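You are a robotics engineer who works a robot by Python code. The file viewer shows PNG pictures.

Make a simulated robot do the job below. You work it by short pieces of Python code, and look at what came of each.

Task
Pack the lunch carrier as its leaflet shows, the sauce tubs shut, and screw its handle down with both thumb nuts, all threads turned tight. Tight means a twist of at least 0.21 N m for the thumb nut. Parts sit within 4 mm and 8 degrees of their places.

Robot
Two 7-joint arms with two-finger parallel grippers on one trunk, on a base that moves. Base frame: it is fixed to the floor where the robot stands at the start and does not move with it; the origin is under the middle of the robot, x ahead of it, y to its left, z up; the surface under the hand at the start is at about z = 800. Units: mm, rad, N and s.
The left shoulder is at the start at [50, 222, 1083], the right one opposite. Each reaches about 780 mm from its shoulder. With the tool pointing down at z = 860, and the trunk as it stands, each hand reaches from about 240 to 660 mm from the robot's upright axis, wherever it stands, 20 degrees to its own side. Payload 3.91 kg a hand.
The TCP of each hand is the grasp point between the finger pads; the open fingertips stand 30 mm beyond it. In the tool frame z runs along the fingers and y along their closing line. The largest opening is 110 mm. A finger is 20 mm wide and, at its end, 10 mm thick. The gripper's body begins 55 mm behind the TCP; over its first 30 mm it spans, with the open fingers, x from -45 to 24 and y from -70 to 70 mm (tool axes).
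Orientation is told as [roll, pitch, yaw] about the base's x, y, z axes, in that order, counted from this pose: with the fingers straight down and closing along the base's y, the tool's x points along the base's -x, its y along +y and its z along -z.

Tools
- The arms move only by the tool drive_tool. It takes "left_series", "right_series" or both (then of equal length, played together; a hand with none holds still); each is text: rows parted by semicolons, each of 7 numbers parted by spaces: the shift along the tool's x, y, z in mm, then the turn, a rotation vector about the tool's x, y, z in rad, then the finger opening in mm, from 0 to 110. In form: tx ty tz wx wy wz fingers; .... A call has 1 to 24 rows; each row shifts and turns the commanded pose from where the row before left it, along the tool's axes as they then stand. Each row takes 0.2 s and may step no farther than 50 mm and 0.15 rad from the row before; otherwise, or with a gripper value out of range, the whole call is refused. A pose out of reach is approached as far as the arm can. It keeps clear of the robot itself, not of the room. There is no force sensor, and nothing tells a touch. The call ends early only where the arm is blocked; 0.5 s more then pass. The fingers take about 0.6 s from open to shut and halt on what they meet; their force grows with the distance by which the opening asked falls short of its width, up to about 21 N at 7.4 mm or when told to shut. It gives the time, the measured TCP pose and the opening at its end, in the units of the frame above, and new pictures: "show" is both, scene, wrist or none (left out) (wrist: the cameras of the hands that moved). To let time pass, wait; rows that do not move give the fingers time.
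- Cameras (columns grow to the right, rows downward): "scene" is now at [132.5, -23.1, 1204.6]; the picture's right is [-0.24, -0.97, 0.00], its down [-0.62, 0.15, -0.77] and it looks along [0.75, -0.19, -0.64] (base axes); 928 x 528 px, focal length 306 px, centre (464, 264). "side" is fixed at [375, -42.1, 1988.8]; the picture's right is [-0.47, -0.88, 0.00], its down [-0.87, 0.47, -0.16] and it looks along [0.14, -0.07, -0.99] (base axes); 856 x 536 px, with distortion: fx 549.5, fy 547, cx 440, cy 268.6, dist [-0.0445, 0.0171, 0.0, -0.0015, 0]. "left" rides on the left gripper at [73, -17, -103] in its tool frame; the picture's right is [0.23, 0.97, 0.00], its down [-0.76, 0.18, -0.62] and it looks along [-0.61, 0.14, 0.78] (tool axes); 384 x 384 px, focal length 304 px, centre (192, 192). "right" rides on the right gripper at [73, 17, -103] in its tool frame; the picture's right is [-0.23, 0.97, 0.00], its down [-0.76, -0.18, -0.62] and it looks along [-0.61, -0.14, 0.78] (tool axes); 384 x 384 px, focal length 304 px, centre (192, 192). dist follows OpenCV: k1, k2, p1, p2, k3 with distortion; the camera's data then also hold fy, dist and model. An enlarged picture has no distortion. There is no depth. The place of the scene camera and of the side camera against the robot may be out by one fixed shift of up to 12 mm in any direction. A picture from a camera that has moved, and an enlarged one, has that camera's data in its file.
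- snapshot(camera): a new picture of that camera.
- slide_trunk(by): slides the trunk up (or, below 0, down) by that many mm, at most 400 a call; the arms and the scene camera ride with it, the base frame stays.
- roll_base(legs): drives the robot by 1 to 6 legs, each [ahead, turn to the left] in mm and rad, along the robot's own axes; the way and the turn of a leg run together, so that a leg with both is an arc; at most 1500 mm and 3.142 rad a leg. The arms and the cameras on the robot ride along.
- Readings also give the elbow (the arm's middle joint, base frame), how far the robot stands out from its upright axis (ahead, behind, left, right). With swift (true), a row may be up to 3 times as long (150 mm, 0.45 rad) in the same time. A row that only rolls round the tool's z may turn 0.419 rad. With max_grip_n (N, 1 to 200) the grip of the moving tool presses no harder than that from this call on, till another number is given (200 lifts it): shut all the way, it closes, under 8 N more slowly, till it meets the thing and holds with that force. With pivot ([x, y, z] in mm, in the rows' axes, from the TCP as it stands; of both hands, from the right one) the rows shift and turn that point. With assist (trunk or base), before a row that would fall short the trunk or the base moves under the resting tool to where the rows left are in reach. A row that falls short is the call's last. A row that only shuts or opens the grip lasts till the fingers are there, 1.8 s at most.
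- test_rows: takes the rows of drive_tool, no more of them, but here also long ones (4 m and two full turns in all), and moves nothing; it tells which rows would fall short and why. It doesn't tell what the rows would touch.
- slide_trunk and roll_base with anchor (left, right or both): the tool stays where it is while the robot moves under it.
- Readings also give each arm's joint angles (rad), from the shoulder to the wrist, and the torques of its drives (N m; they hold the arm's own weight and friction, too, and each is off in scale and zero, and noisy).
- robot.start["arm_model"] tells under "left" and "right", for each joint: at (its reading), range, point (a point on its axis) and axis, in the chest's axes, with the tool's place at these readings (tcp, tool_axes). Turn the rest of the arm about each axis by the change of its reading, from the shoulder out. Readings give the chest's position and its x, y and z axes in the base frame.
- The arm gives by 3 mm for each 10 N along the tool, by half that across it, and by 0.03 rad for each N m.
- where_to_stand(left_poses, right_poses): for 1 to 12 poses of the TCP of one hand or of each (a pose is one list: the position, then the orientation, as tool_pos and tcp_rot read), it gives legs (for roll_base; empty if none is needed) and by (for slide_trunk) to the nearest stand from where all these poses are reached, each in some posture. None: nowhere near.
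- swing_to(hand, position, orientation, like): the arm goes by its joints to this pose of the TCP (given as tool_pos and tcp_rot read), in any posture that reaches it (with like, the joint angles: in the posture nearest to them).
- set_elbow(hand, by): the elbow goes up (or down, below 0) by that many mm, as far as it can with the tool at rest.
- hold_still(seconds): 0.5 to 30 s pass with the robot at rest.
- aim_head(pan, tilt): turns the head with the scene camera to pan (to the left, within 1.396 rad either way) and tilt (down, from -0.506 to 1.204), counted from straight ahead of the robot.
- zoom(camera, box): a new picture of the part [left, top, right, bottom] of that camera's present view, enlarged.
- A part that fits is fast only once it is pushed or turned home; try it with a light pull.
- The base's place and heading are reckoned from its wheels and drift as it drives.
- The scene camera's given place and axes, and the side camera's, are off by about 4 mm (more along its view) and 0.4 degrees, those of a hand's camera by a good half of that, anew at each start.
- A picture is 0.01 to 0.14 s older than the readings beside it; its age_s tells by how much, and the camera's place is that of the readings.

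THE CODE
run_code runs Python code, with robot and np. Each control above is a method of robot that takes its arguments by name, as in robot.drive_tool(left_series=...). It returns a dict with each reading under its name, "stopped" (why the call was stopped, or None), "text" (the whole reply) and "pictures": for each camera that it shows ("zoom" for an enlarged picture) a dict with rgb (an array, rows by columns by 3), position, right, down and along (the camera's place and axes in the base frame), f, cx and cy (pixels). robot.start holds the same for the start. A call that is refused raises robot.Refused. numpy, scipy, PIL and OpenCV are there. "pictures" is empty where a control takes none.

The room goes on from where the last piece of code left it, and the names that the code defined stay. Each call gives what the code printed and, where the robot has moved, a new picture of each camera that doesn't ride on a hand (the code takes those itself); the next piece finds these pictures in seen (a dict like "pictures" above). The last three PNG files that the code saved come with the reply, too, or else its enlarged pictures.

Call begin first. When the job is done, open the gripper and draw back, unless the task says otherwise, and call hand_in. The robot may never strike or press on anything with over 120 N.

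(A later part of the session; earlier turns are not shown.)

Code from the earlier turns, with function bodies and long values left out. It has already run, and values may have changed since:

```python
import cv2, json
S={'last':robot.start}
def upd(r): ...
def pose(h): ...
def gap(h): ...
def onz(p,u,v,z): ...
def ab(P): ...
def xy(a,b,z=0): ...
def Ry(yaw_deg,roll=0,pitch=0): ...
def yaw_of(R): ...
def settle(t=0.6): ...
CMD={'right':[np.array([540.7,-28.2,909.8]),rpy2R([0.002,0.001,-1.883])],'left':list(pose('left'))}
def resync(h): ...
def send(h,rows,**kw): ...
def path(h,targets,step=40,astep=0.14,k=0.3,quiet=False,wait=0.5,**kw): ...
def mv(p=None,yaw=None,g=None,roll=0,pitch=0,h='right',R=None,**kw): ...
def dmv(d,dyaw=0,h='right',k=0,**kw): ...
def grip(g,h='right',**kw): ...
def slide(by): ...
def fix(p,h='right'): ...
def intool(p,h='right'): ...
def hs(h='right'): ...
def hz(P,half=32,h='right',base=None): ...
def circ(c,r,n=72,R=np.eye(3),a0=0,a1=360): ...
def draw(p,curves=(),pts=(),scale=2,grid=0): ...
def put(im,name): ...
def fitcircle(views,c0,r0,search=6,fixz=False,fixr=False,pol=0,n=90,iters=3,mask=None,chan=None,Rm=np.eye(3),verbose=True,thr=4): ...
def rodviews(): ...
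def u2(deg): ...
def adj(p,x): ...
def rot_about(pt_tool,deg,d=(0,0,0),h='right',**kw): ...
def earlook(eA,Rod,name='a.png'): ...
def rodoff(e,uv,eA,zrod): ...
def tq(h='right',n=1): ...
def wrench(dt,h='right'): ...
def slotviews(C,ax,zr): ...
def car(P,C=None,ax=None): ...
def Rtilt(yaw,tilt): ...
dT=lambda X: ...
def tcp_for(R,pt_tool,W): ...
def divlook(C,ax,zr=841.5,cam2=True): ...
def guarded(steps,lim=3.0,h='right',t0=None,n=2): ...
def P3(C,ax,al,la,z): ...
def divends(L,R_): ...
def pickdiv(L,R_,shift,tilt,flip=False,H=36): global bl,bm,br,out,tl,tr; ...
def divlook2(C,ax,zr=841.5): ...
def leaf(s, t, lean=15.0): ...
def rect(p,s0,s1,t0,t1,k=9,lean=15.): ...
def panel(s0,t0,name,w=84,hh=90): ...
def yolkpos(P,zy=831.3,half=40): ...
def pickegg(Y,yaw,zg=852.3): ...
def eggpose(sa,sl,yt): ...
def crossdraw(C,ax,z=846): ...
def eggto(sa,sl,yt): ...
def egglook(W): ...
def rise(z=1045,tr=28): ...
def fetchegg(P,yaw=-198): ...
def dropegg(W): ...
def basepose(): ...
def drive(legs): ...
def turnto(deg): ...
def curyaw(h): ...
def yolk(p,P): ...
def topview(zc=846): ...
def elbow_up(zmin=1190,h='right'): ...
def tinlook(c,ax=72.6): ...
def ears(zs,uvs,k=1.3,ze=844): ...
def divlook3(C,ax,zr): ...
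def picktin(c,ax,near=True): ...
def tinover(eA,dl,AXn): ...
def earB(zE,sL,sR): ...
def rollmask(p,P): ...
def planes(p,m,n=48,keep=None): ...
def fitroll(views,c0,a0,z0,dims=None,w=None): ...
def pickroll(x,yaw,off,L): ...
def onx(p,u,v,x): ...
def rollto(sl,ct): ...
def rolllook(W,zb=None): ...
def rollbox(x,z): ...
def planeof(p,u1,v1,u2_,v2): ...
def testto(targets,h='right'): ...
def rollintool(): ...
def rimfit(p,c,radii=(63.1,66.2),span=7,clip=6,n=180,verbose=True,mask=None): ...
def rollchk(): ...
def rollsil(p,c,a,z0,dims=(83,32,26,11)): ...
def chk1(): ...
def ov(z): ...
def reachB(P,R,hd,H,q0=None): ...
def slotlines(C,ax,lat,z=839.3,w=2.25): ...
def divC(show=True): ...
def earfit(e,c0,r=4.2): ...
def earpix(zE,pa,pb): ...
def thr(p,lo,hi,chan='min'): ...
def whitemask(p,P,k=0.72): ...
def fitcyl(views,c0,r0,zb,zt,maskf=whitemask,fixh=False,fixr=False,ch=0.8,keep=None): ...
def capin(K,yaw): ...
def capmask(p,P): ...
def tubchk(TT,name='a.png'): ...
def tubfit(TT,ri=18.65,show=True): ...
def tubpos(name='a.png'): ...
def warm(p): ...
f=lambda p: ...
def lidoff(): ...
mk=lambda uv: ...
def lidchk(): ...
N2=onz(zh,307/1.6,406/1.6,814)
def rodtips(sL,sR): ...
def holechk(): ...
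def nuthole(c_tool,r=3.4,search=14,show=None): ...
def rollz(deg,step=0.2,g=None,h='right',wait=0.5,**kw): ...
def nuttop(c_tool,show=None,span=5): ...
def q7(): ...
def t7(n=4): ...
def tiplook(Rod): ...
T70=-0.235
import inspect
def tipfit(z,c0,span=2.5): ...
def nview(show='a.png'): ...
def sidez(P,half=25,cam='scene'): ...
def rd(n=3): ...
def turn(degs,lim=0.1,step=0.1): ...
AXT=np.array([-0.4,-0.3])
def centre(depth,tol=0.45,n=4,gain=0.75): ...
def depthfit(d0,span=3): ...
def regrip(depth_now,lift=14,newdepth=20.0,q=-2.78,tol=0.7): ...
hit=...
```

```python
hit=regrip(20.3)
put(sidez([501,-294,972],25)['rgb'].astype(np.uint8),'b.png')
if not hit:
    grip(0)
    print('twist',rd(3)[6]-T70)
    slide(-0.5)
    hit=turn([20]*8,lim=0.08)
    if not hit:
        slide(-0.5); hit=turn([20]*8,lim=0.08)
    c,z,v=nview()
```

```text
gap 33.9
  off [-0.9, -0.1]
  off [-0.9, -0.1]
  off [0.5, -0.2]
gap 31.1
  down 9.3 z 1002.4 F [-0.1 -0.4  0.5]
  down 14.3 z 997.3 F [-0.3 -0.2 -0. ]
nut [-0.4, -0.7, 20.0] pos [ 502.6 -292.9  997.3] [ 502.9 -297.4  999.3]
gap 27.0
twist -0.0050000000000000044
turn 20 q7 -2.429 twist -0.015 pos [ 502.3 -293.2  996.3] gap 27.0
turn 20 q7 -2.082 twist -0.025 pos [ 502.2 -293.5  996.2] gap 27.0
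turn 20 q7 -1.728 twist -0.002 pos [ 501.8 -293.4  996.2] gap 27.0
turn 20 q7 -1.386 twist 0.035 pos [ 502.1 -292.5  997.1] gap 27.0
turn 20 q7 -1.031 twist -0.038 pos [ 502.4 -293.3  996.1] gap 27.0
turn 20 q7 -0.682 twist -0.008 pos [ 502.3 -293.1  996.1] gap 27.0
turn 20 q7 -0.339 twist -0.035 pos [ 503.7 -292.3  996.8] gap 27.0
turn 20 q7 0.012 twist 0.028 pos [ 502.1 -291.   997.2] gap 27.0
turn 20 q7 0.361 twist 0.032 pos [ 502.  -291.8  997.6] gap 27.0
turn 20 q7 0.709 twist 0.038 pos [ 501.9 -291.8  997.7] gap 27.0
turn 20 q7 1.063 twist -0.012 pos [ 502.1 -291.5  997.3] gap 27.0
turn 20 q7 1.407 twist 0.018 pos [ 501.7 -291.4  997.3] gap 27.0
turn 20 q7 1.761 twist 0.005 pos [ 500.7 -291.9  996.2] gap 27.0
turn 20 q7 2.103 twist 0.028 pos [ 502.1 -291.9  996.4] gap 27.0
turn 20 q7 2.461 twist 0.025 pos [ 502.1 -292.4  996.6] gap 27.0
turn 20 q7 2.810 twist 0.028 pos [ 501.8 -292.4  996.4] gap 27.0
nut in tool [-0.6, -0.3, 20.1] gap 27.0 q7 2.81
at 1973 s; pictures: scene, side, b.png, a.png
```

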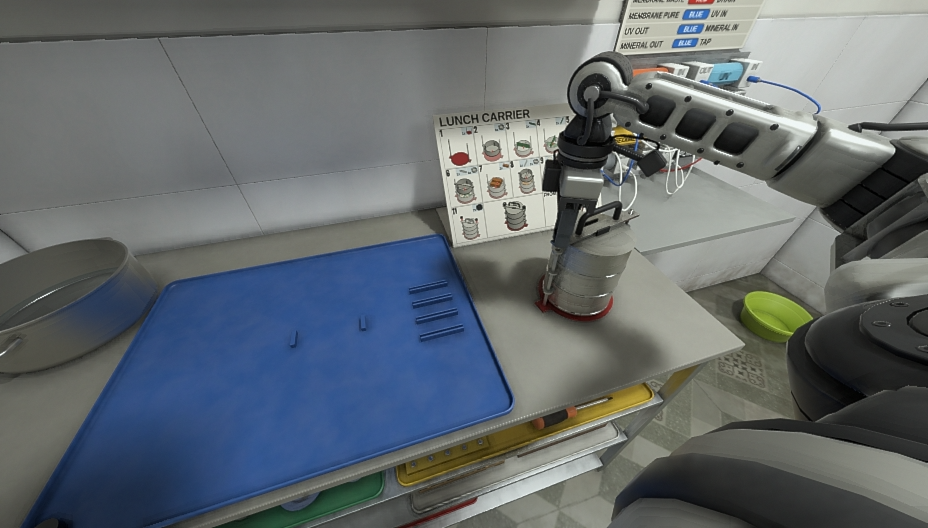

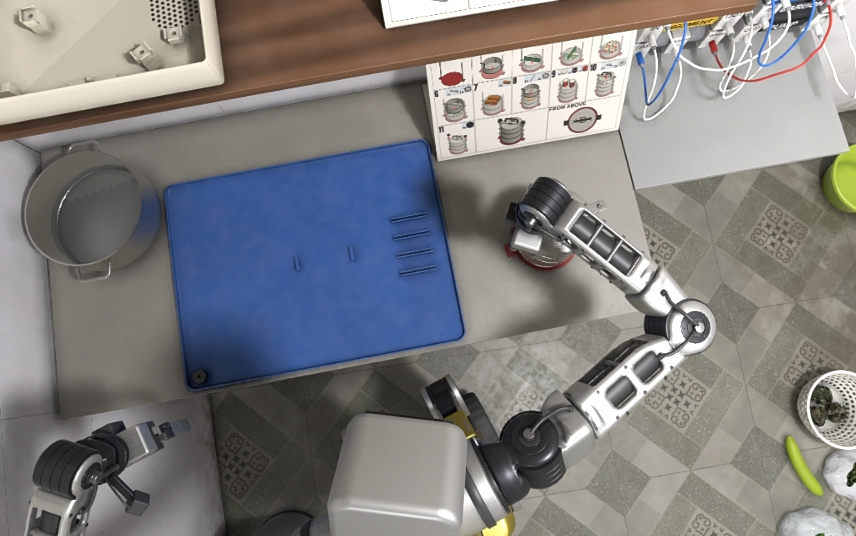

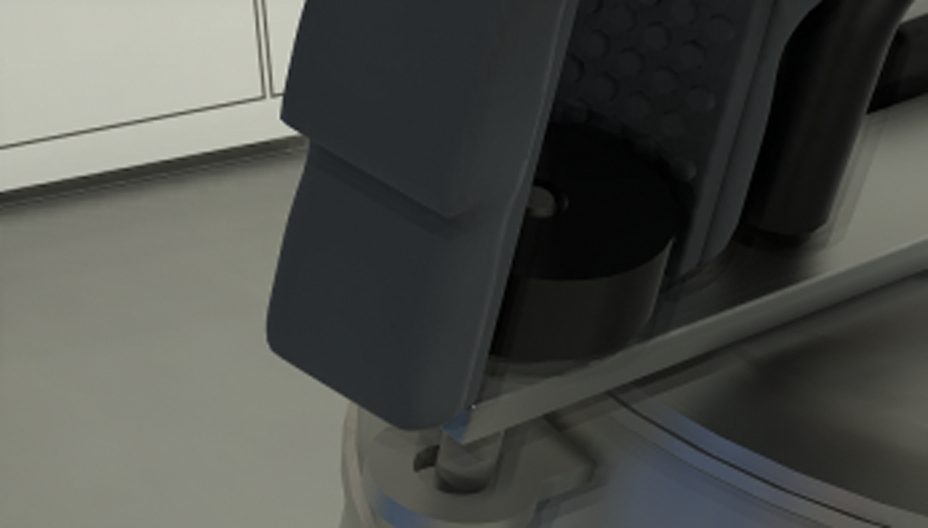

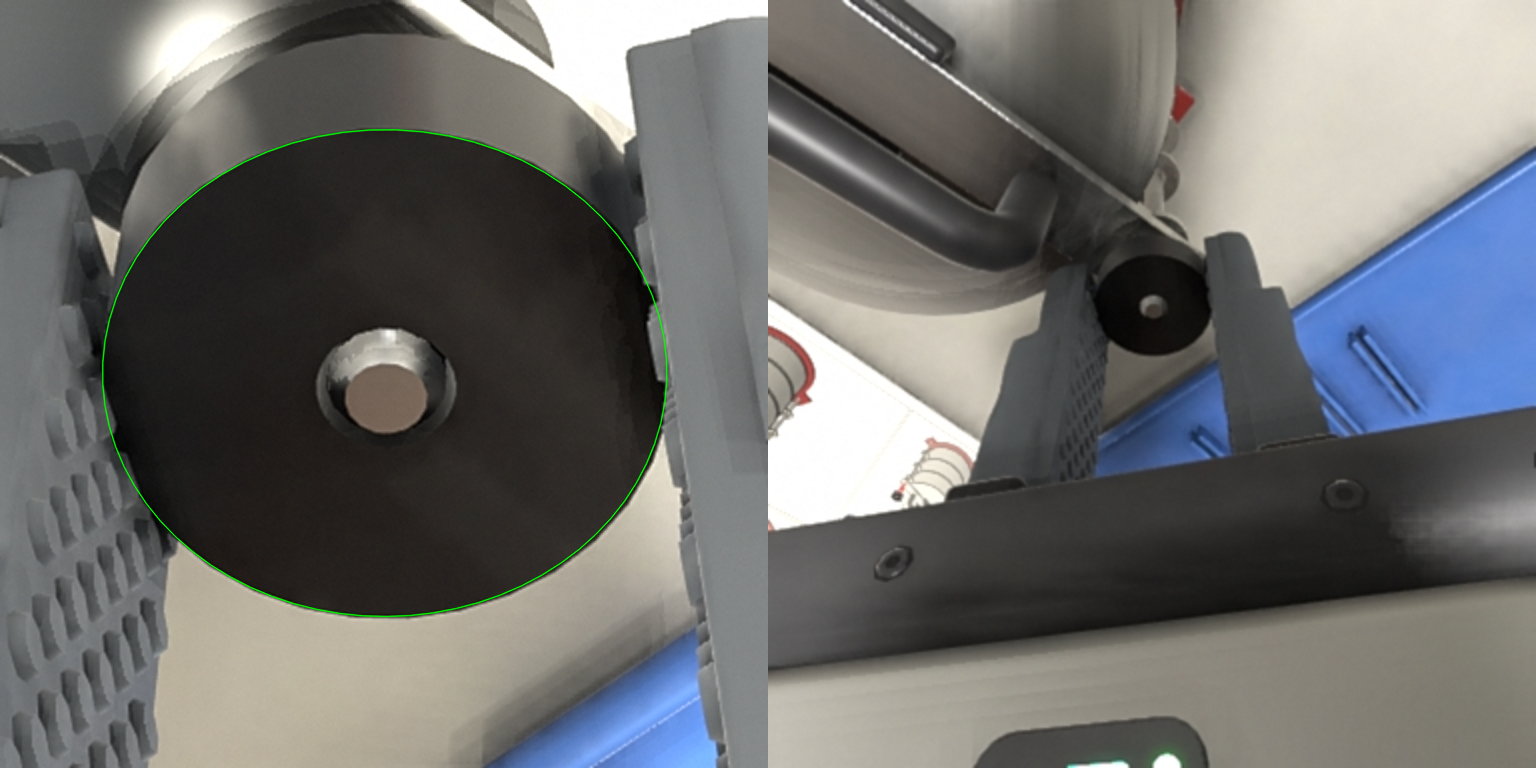

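```python
za=sidez([484,-452,968],30); zb=sidez([493,-375,965],110)
put(np.vstack([za['rgb'],zb['rgb']]).astype(np.uint8),'a.png')
```

```text
at 1973 s; pictures: a.png
```

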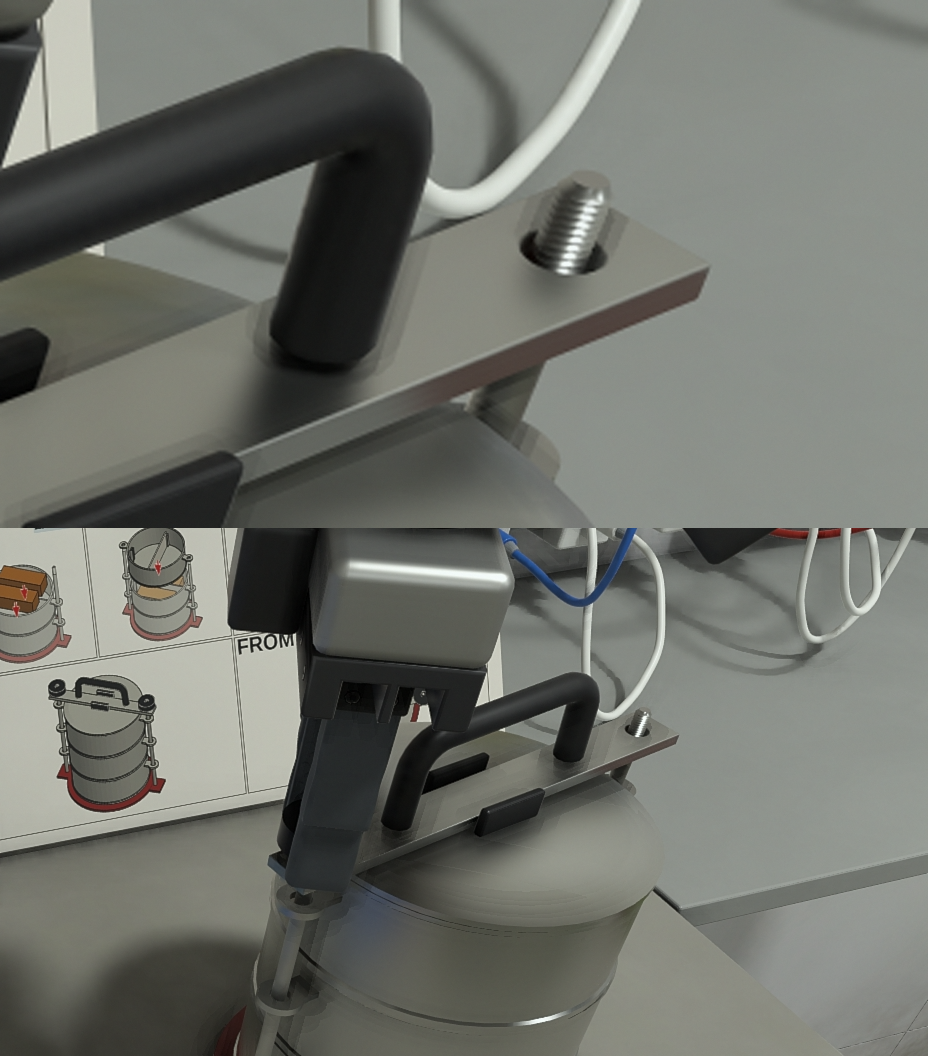

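```python
ims=[cv2.resize(za['rgb'].astype(np.uint8),None,fx=0.7,fy=0.7)]
for k in range(4):
    rollz(-80,step=0.12)
    if k in (0,2): slide(0.5)
    za=sidez([484,-452,968],30); ims.append(cv2.resize(za['rgb'].astype(np.uint8),None,fx=0.7,fy=0.7))
    print(q7(), gap('right'), pose('right')[0])
ims.append(np.zeros_like(ims[0]))
put(np.vstack([np.hstack(ims[:3]),np.hstack(ims[3:])]),'b.png')
c,z,v=nview()
```

```text
1.41 27.0 [ 501.8 -291.8  996.7]
0.007 27.0 [ 501.8 -292.6  996.9]
-1.379 27.0 [ 500.3 -292.   997.1]
-2.784 27.0 [ 501.  -291.5  996.6]
nut in tool [-0.6, -0.3, 20.1] gap 27.0 q7 -2.784
at 1988 s; pictures: scene, side, b.png, a.png
```

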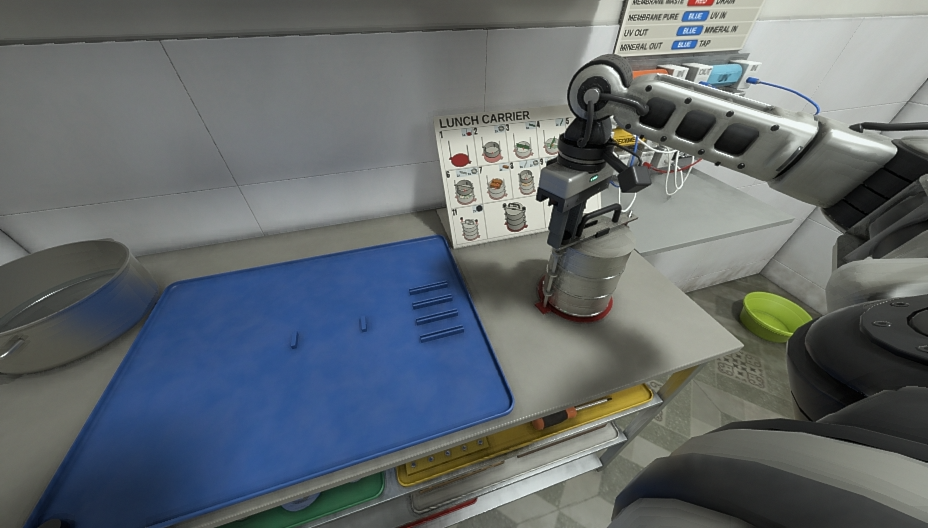

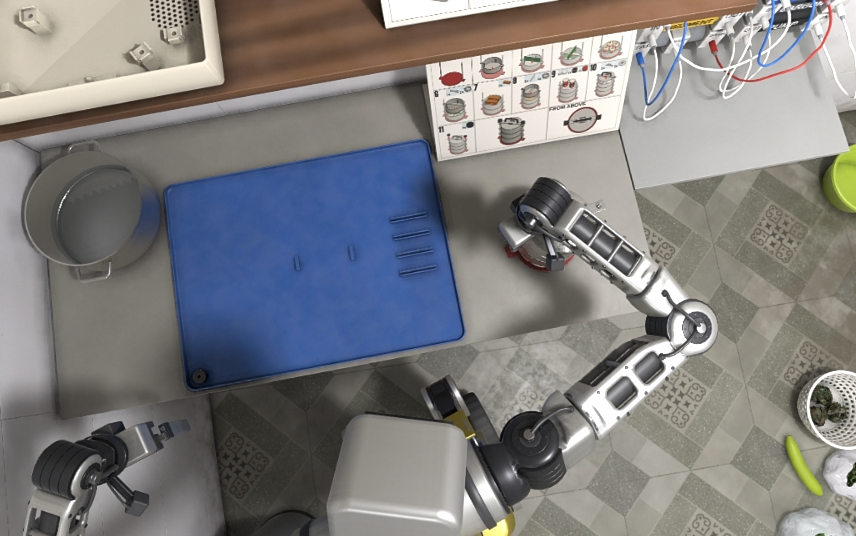

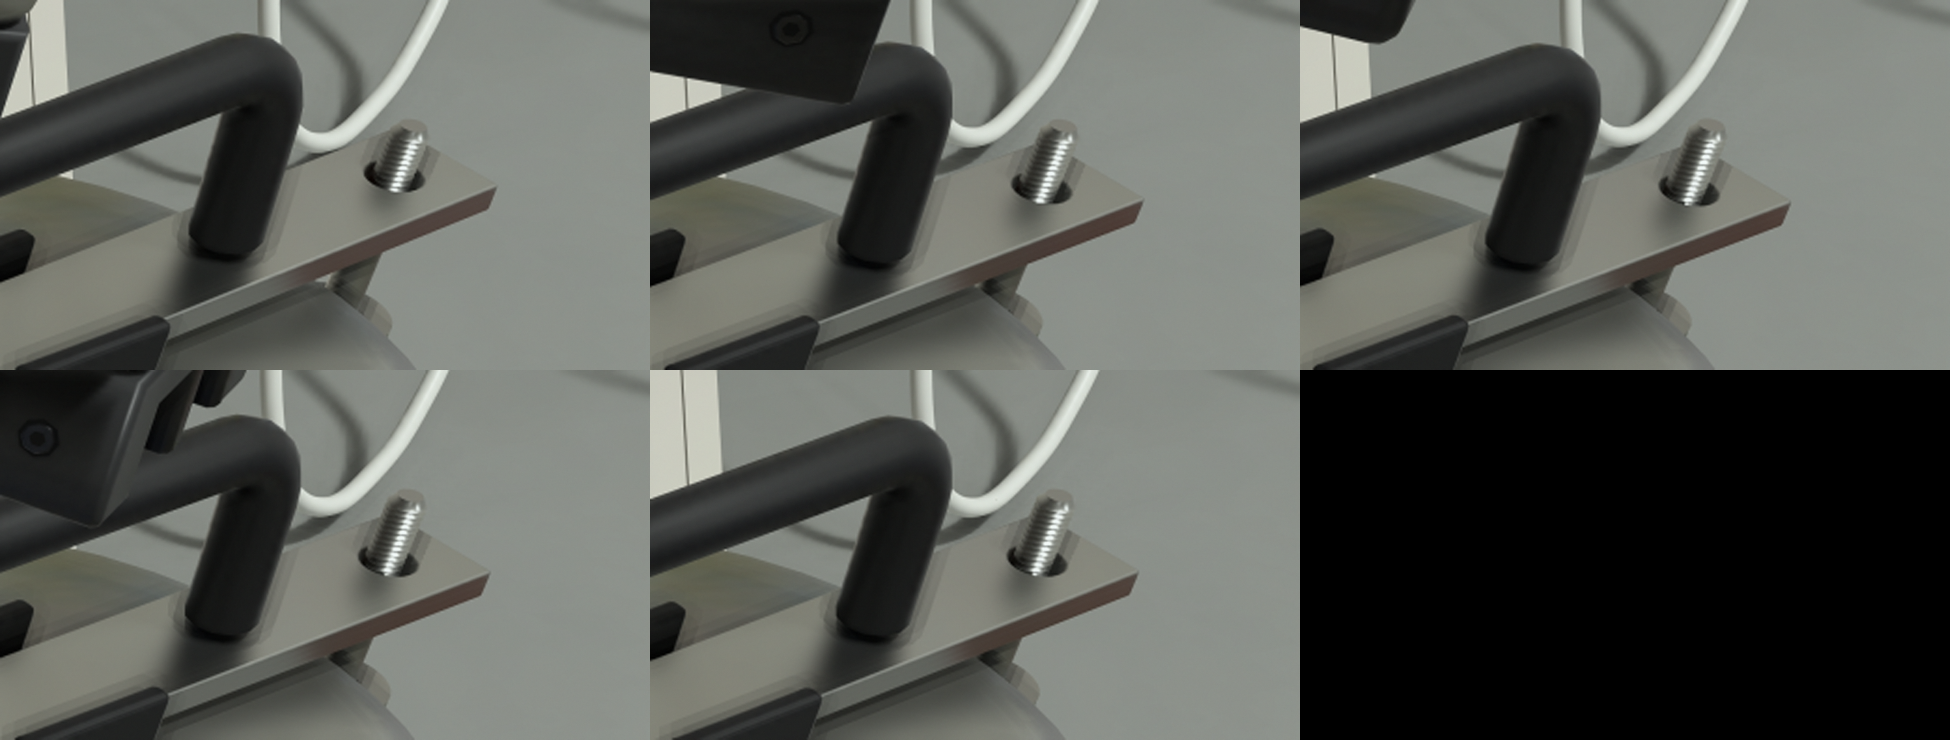

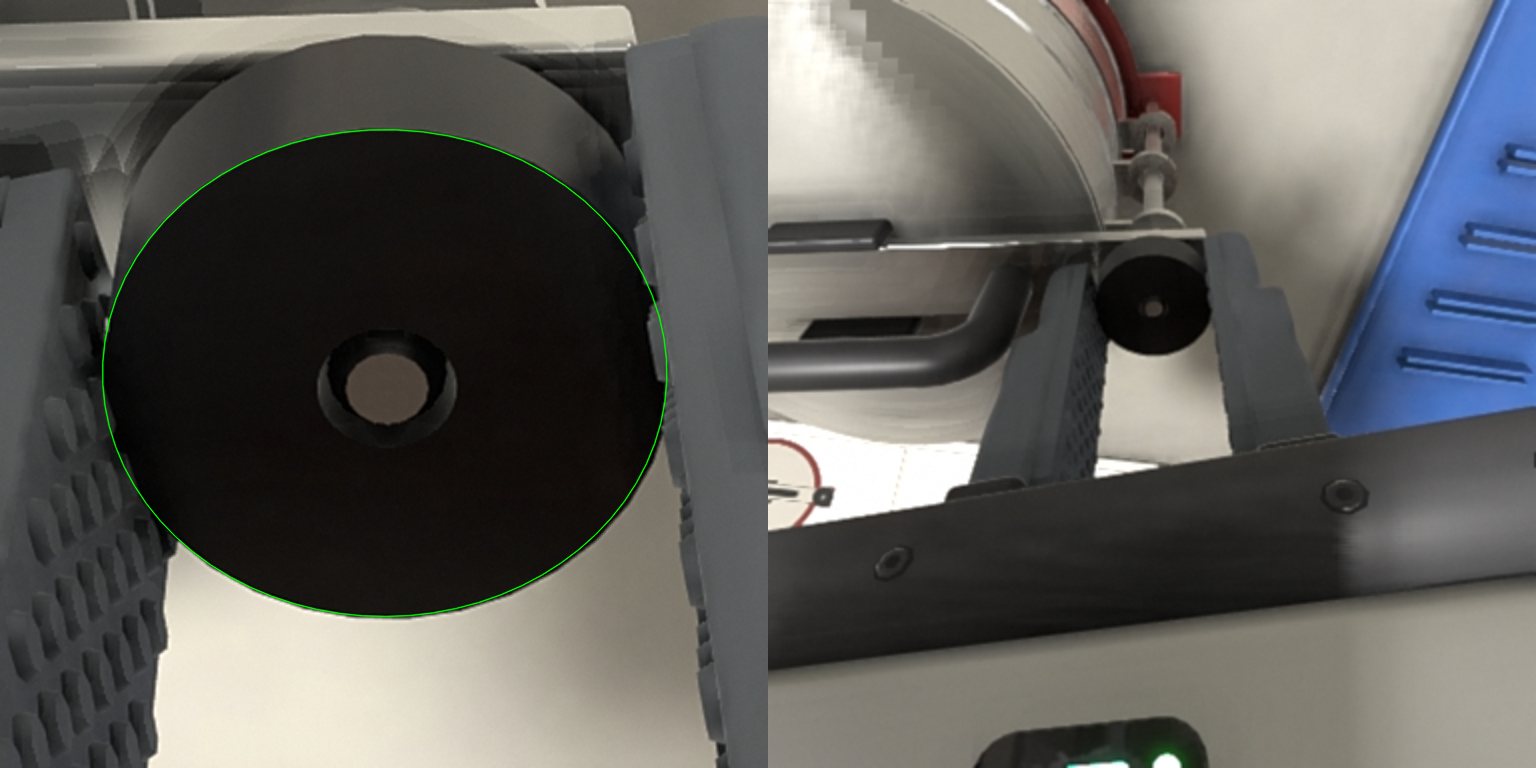

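```python
slide(-0.5)
rollz(200,step=0.12)
za=sidez([484,-452,968],30)
c,z,v=nview()
grip(34)
slide(45)
zb=sidez([493,-375,965],110)
put(np.vstack([za['rgb'],zb['rgb']]).astype(np.uint8),'b.png')
print(q7(), pose('right'), S['last']['chest position'] if 'chest position' in S['last'] else [k for k in S['last']])
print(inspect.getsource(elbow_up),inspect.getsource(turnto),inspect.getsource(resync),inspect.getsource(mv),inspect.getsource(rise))
```

```text
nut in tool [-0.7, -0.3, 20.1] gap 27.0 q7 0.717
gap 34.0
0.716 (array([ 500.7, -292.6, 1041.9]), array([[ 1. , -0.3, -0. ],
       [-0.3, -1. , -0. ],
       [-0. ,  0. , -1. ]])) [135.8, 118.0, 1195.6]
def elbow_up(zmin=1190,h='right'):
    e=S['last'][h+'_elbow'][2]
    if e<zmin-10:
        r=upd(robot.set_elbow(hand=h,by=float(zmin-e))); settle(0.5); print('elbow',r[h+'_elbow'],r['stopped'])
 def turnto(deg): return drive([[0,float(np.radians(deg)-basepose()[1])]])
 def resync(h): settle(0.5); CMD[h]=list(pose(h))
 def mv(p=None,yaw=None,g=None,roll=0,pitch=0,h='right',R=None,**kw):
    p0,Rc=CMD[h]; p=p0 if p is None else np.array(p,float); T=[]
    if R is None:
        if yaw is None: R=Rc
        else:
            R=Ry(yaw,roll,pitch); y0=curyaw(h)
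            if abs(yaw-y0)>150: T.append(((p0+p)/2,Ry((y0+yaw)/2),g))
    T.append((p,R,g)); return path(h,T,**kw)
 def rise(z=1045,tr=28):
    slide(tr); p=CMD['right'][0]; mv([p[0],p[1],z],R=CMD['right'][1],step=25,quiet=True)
at 1999 s; pictures: scene, side, a.png, b.png
```

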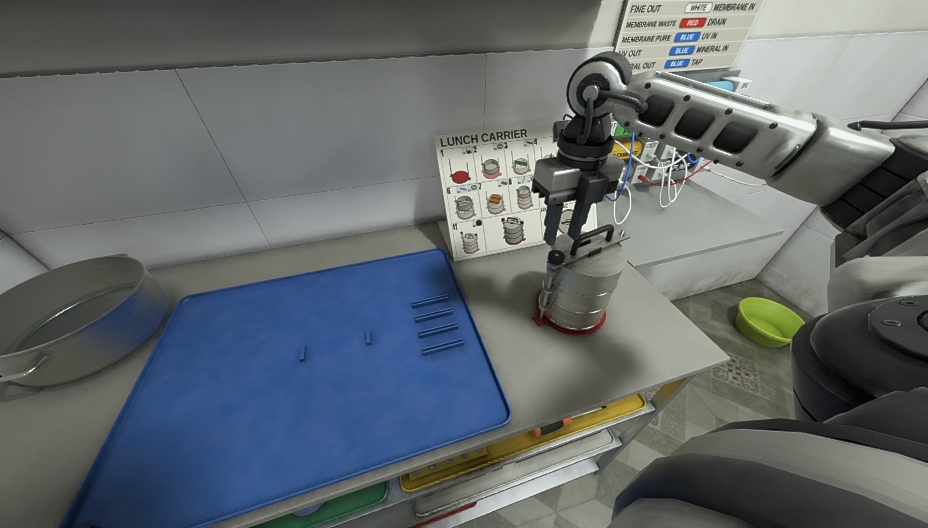

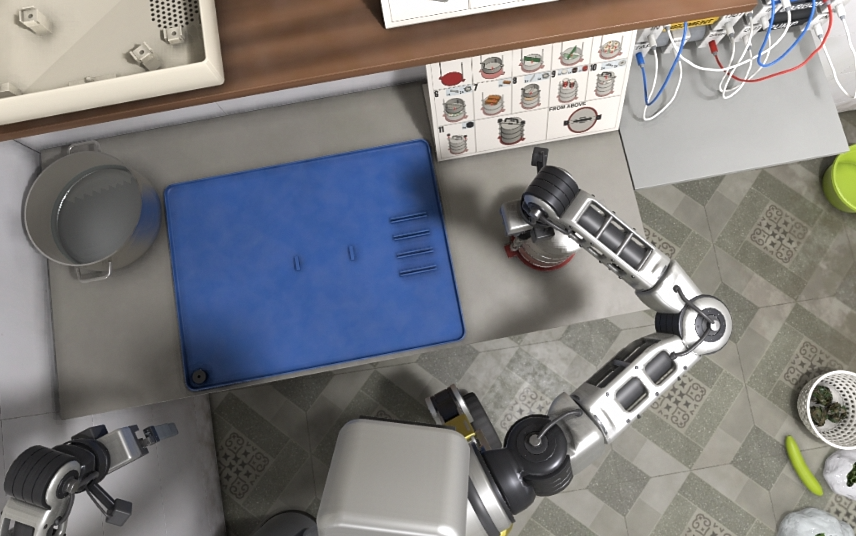

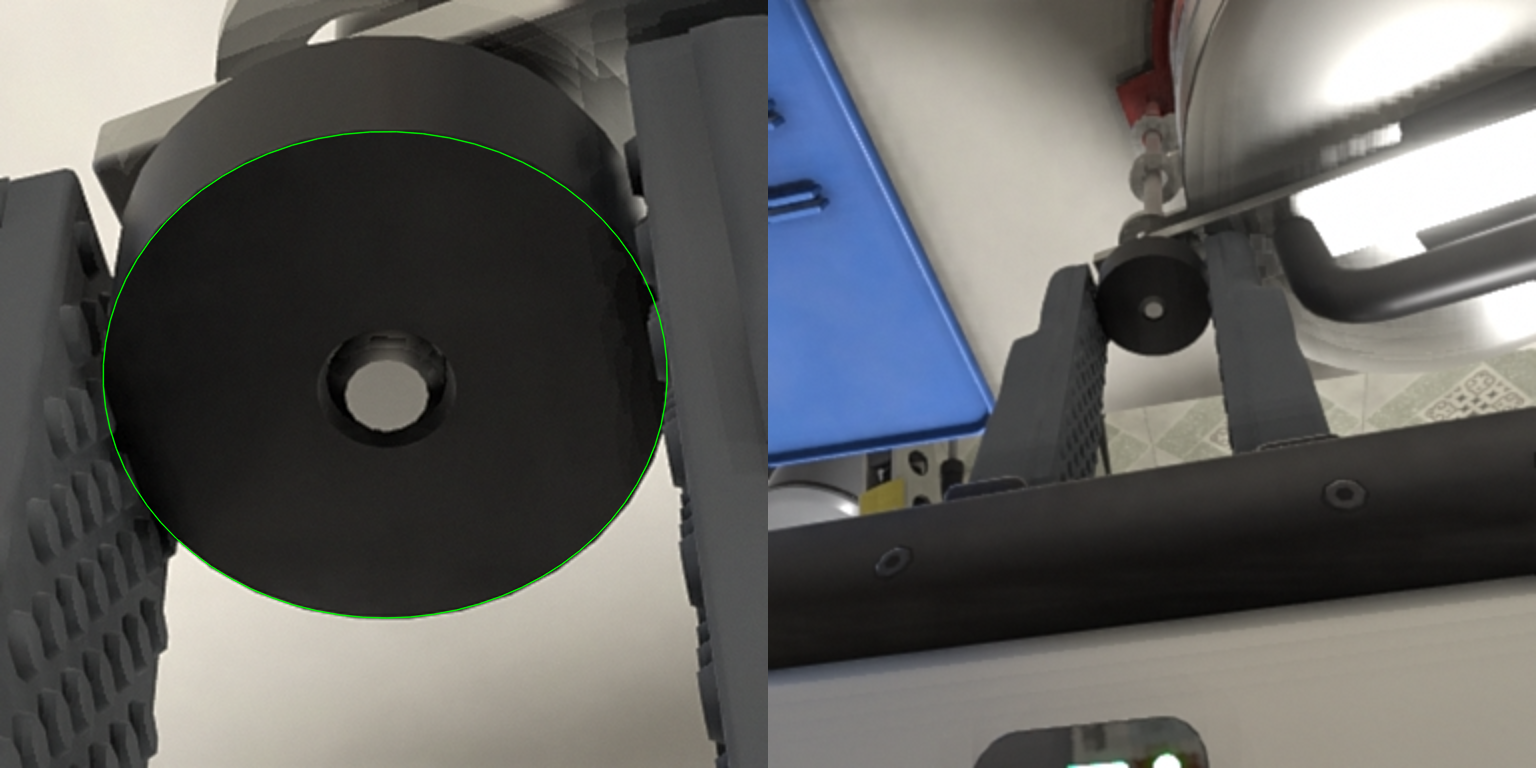

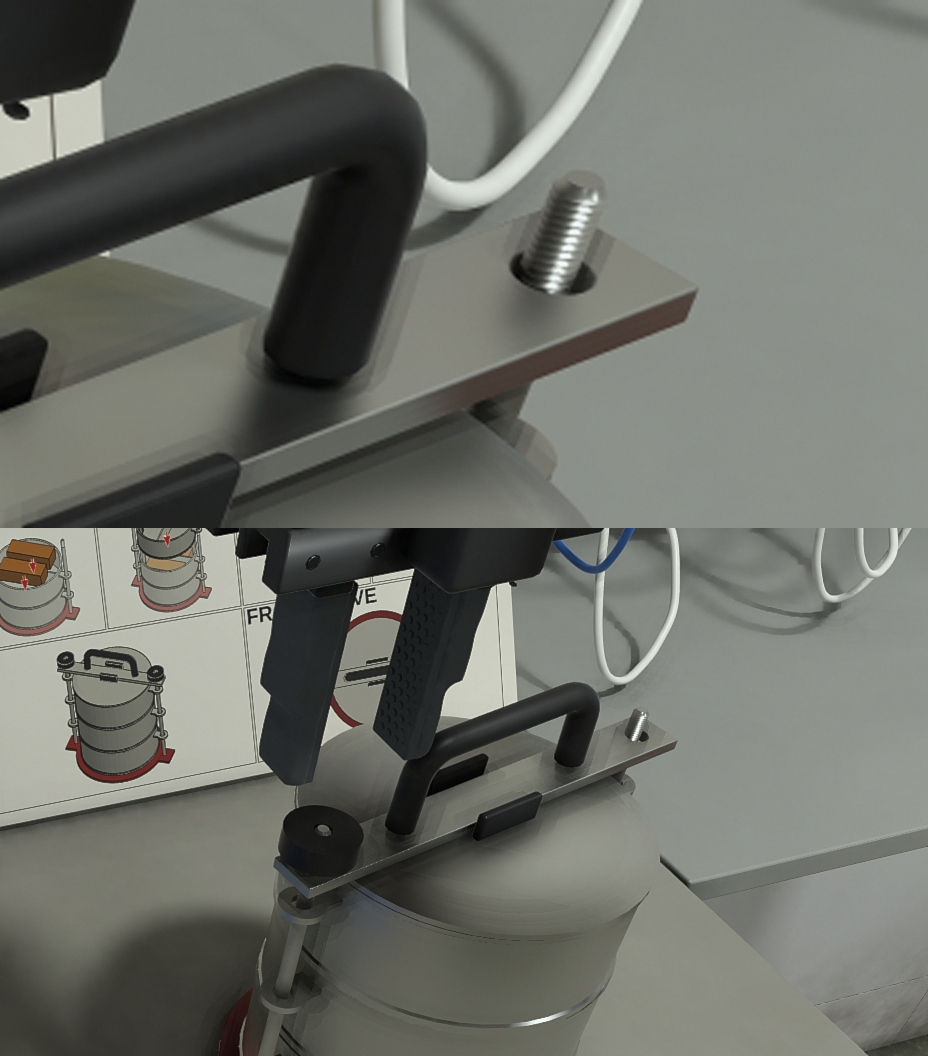

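```python
resync('right')
p=CMD['right'][0]; mv([p[0],p[1],1085],R=CMD['right'][1],step=25)
rollz(-89,step=0.25)
print(yaw_of(CMD['right'][1]), q7())
mv([540,-130,1085],-107,g=40)
elbow_up()
print(S['last']['right_elbow'], S['last']['left_elbow'], pose('left')[0])
```

```text
right pos [500.1, -291.4, 1084.3] rot [0.0, -0.002, 2.874] gap 34.0 t=2001.2
-106.33192327250947 -0.831
right pos [536.6, -129.6, 1087.1] rot [0.0, 0.001, -1.86] gap 39.7 t=2005.5
[362.5, -343.7, 1193.2] [258.9, 632.0, 1215.5] [ 469.   450.6 1104.2]
at 2005 s; pictures: scene, side
```

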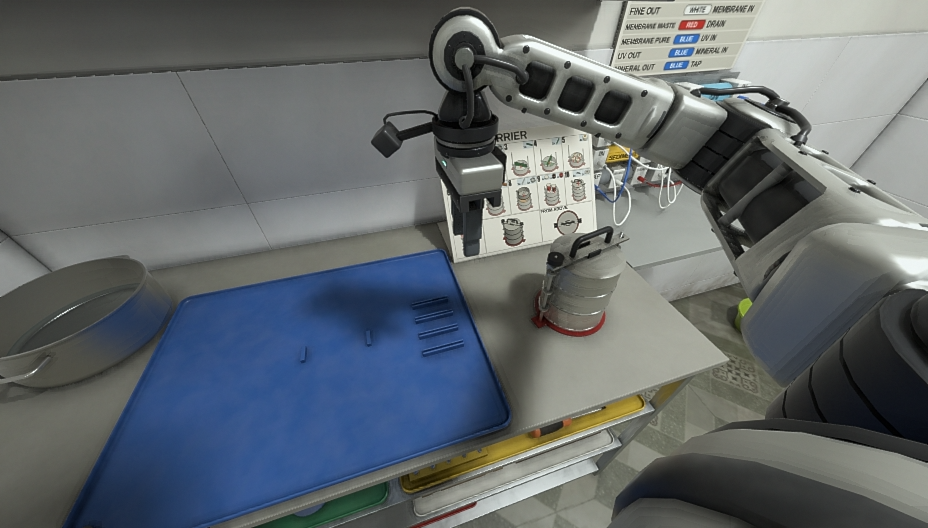

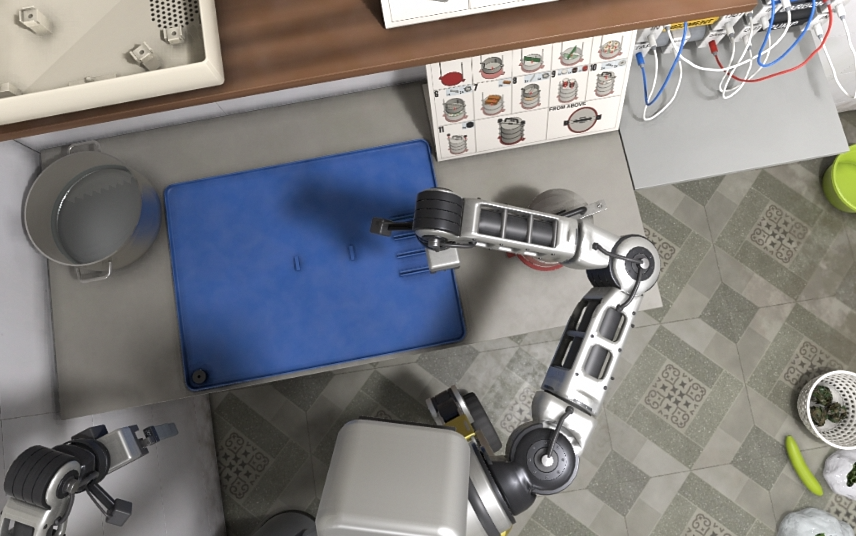

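```python
turnto(43)
resync('right'); resync('left')
print(basepose(), pose('right')[0], yaw_of(pose('right')[1]), q7(), N2)
upd(robot.aim_head(pan=-0.1,tilt=0.75))
za=sidez([N2[0],N2[1],812],50)
put(za['rgb'].astype(np.uint8),'a.png')
```

```text
base [134.5 121.    0. ] 42.17 right pos [598.3, 203.9, 1086.0] rot [-0.001, 0.001, -1.121] gap 39.7 t=2008.5 [618.5, -68.9, 1192.5]
(array([134.5, 121. ,   0. ]), 0.736) [ 598.3  204.  1086. ] -64.22856883416529 -0.319 [567.3 431.1 814. ]
at 2011 s; pictures: scene, side, a.png
```

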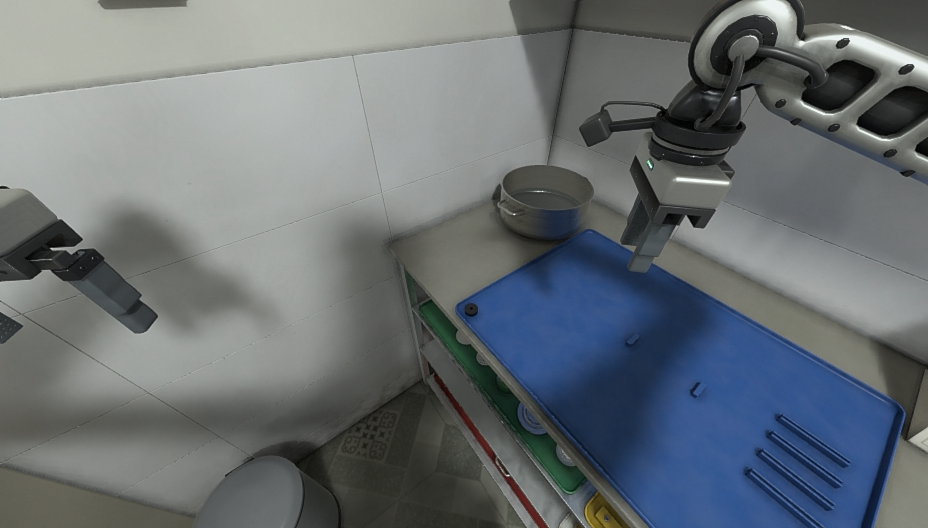

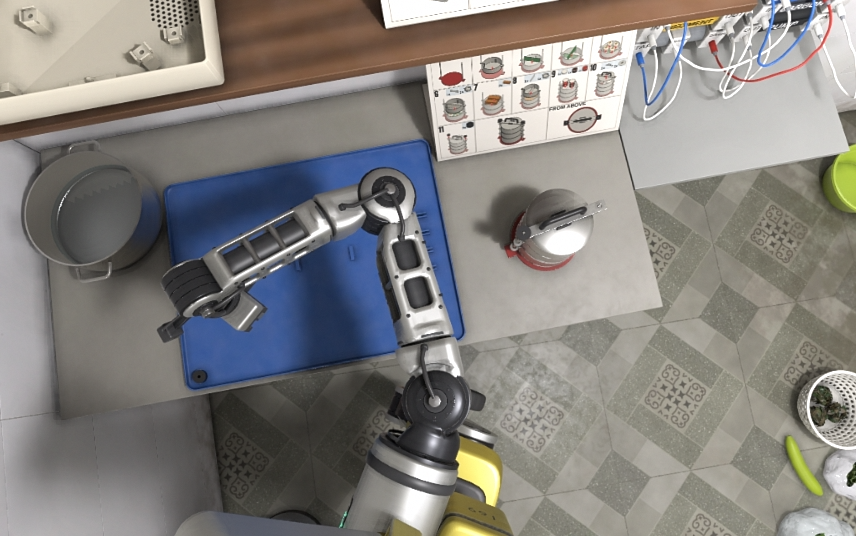

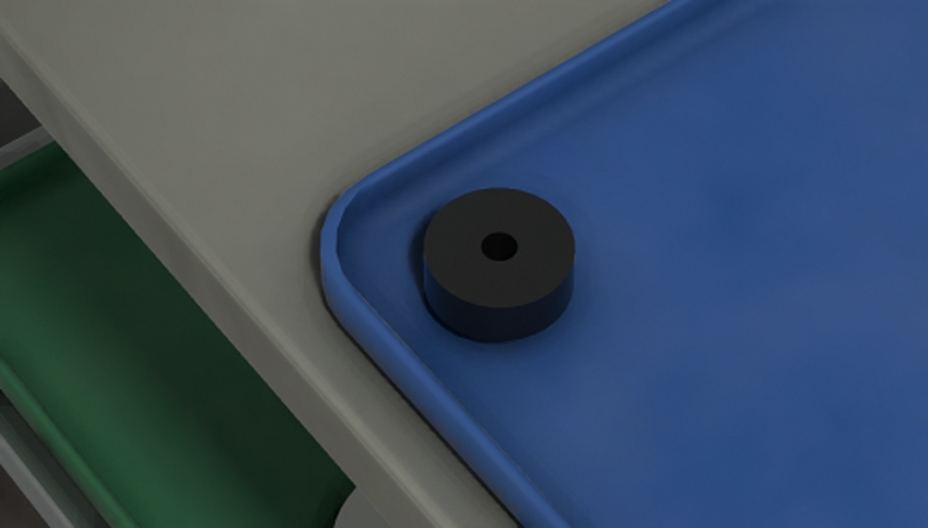

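```python
print(xy(0,0,0),xy(1,0,0)-xy(0,0,0),xy(0,1,0)-xy(0,0,0), np.degrees(np.arctan2(*(xy(1,0,0)-xy(0,0,0))[[1,0]])))
N2s=onz(za,499.5,246.5,817); print(N2s)
for zz in (808,810,812):
    pts=[onz(za,u,v,zz) for u,v in [(400,168),(600,53),(690,3),(372,310),(470,422),(560,522)]]
    print(zz,[np.round(np.array(ab(p))[:2]-np.array(ab(N2s))[:2],1).tolist() for p in pts])
```

```text
[0. 0. 0.] [ 1.  -0.3  0. ] [0.3 1.  0. ] -18.0
[571.3 426.  817. ]
808 [[0.2, 32.4], [50.1, 33.6], [73.3, 33.7], [-23.9, 7.4], [-23.9, -23.6], [-23.6, -50.1]]
810 [[-0.8, 31.1], [48.9, 32.2], [72.0, 32.3], [-24.7, 6.2], [-24.8, -24.7], [-24.5, -51.1]]
812 [[-1.7, 29.7], [47.7, 30.8], [70.8, 30.9], [-25.6, 4.9], [-25.7, -25.9], [-25.3, -52.2]]
at 2011 s; pictures: none, as the robot has not moved
```

```python
r=testto([([569,424,1000],Ry(-18)),([569,424,900],Ry(-18)),([569,424,838],Ry(-18))])
mv([569,424,1000],-18)
mv([569,424,885],-18,step=30)
settle(0.5)
c,z,v=nuttop(np.array([-0.4,-0.3,pose('right')[0][2]-817]),span=8); print(c, q7(), S['last']['right_elbow'])
put(np.hstack([draw(z,[circ(c,14)],scale=2), cv2.resize(v['rgb'].astype(np.uint8),(768,768))]),'a.png')
```

```text
every row is in reach
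right pos [569.7, 423.3, 996.5] rot [0.004, 0.003, -0.315] gap 39.7 t=2013.4
right pos [566.1, 423.2, 885.2] rot [0.004, 0.003, -0.315] gap 39.7 t=2015.1
[ 1.4  3.6 68.3] -1.18 [566.9, 138.2, 1117.6]
at 2016 s; pictures: scene, side, a.png
```

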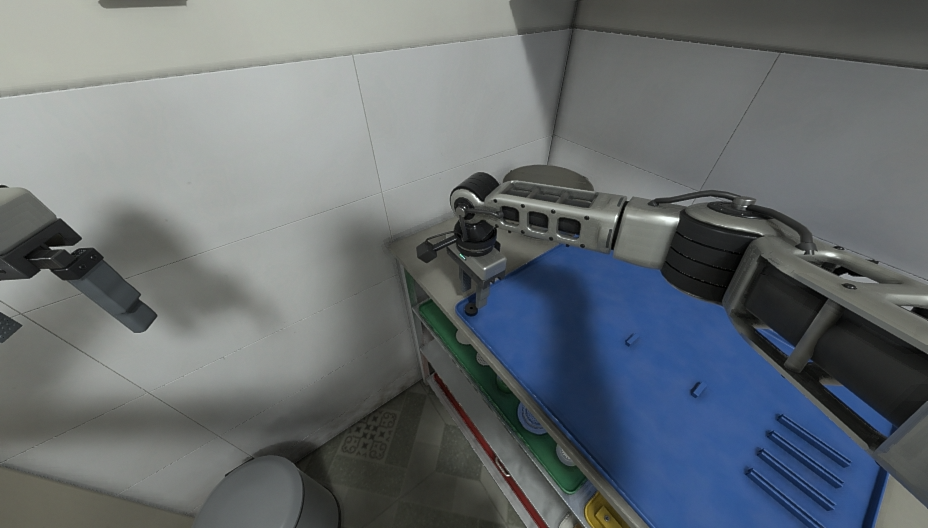

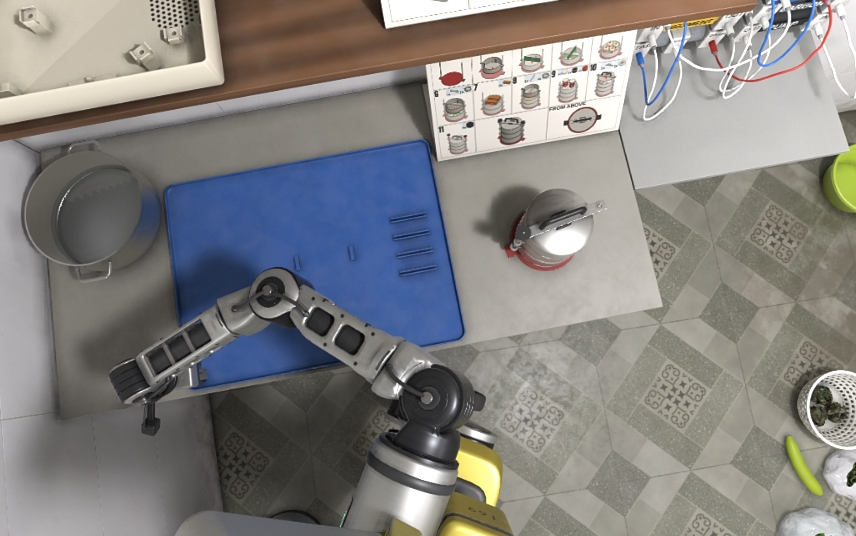

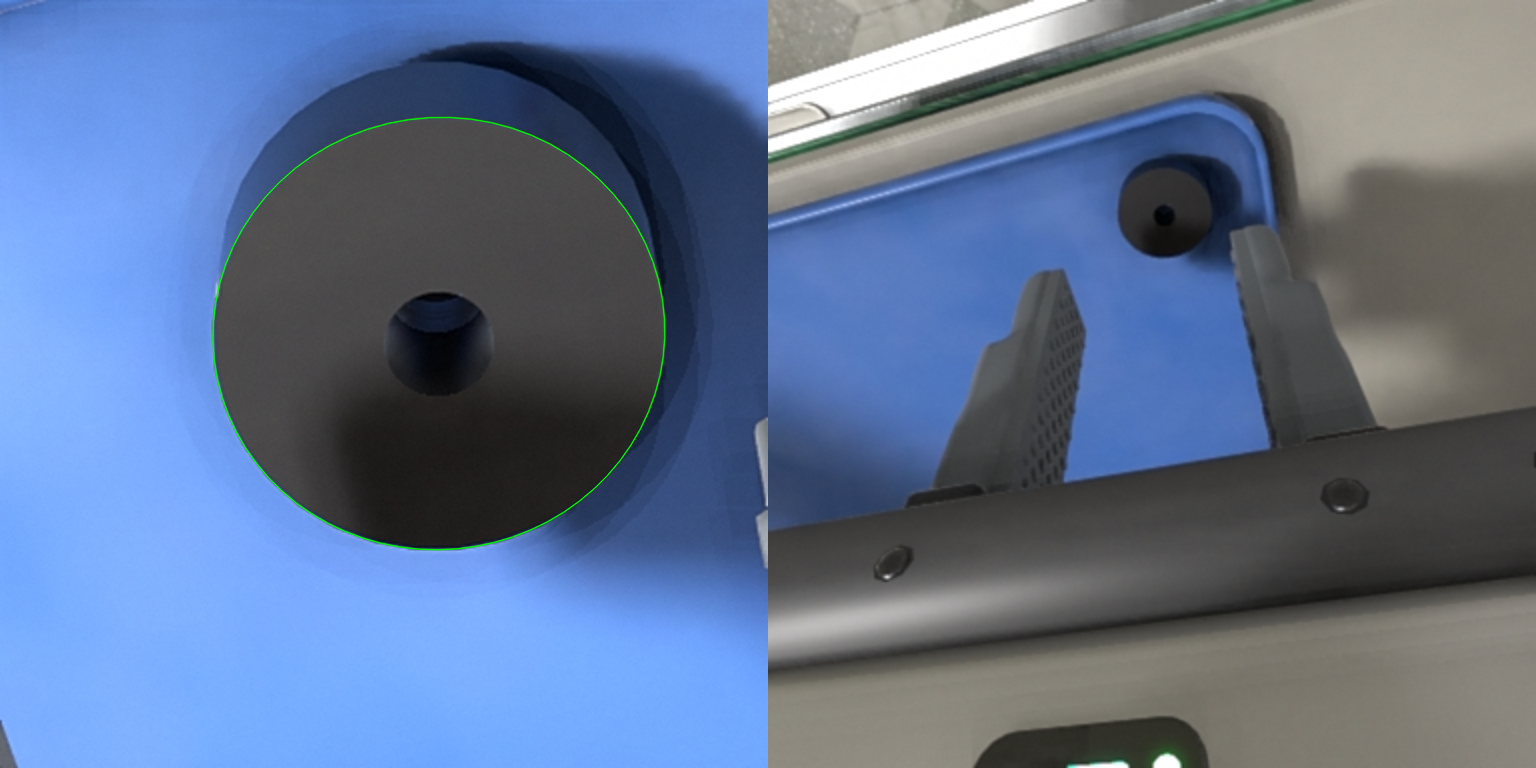

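```python
resync('right')
e=np.array([c[0]-AXT[0],c[1]-AXT[1],0]); d=CMD['right'][1]@e; d[2]=0
mv(CMD['right'][0]+d,-18,g=33); settle(0.5)
slide(-32)
dep=pose('right')[0][2]-817; print(dep)
c,z,v=centre(dep,tol=0.6)
vt=intool(v)
for zz in (807,809,811):
    pass
put(np.hstack([draw(z,[circ(c,14)],scale=2), cv2.resize(v['rgb'].astype(np.uint8),(768,768))]),'a.png')
za=sidez([N2s[0],N2s[1],815],45)
put(za['rgb'].astype(np.uint8),'b.png'); print(pose('right')[0])
```

```text
right pos [566.5, 427.3, 886.8] rot [-0.002, -0.003, -0.316] gap 33.0 t=2017.4
36.60000000000002
  off [1.2, -1.1]
  off [0.7, -0.3]
  off [-0.4, 0.5]
  off [0.2, -0.4]
[565.9 427.5 852. ]
at 2024 s; pictures: scene, side, a.png, b.png
```

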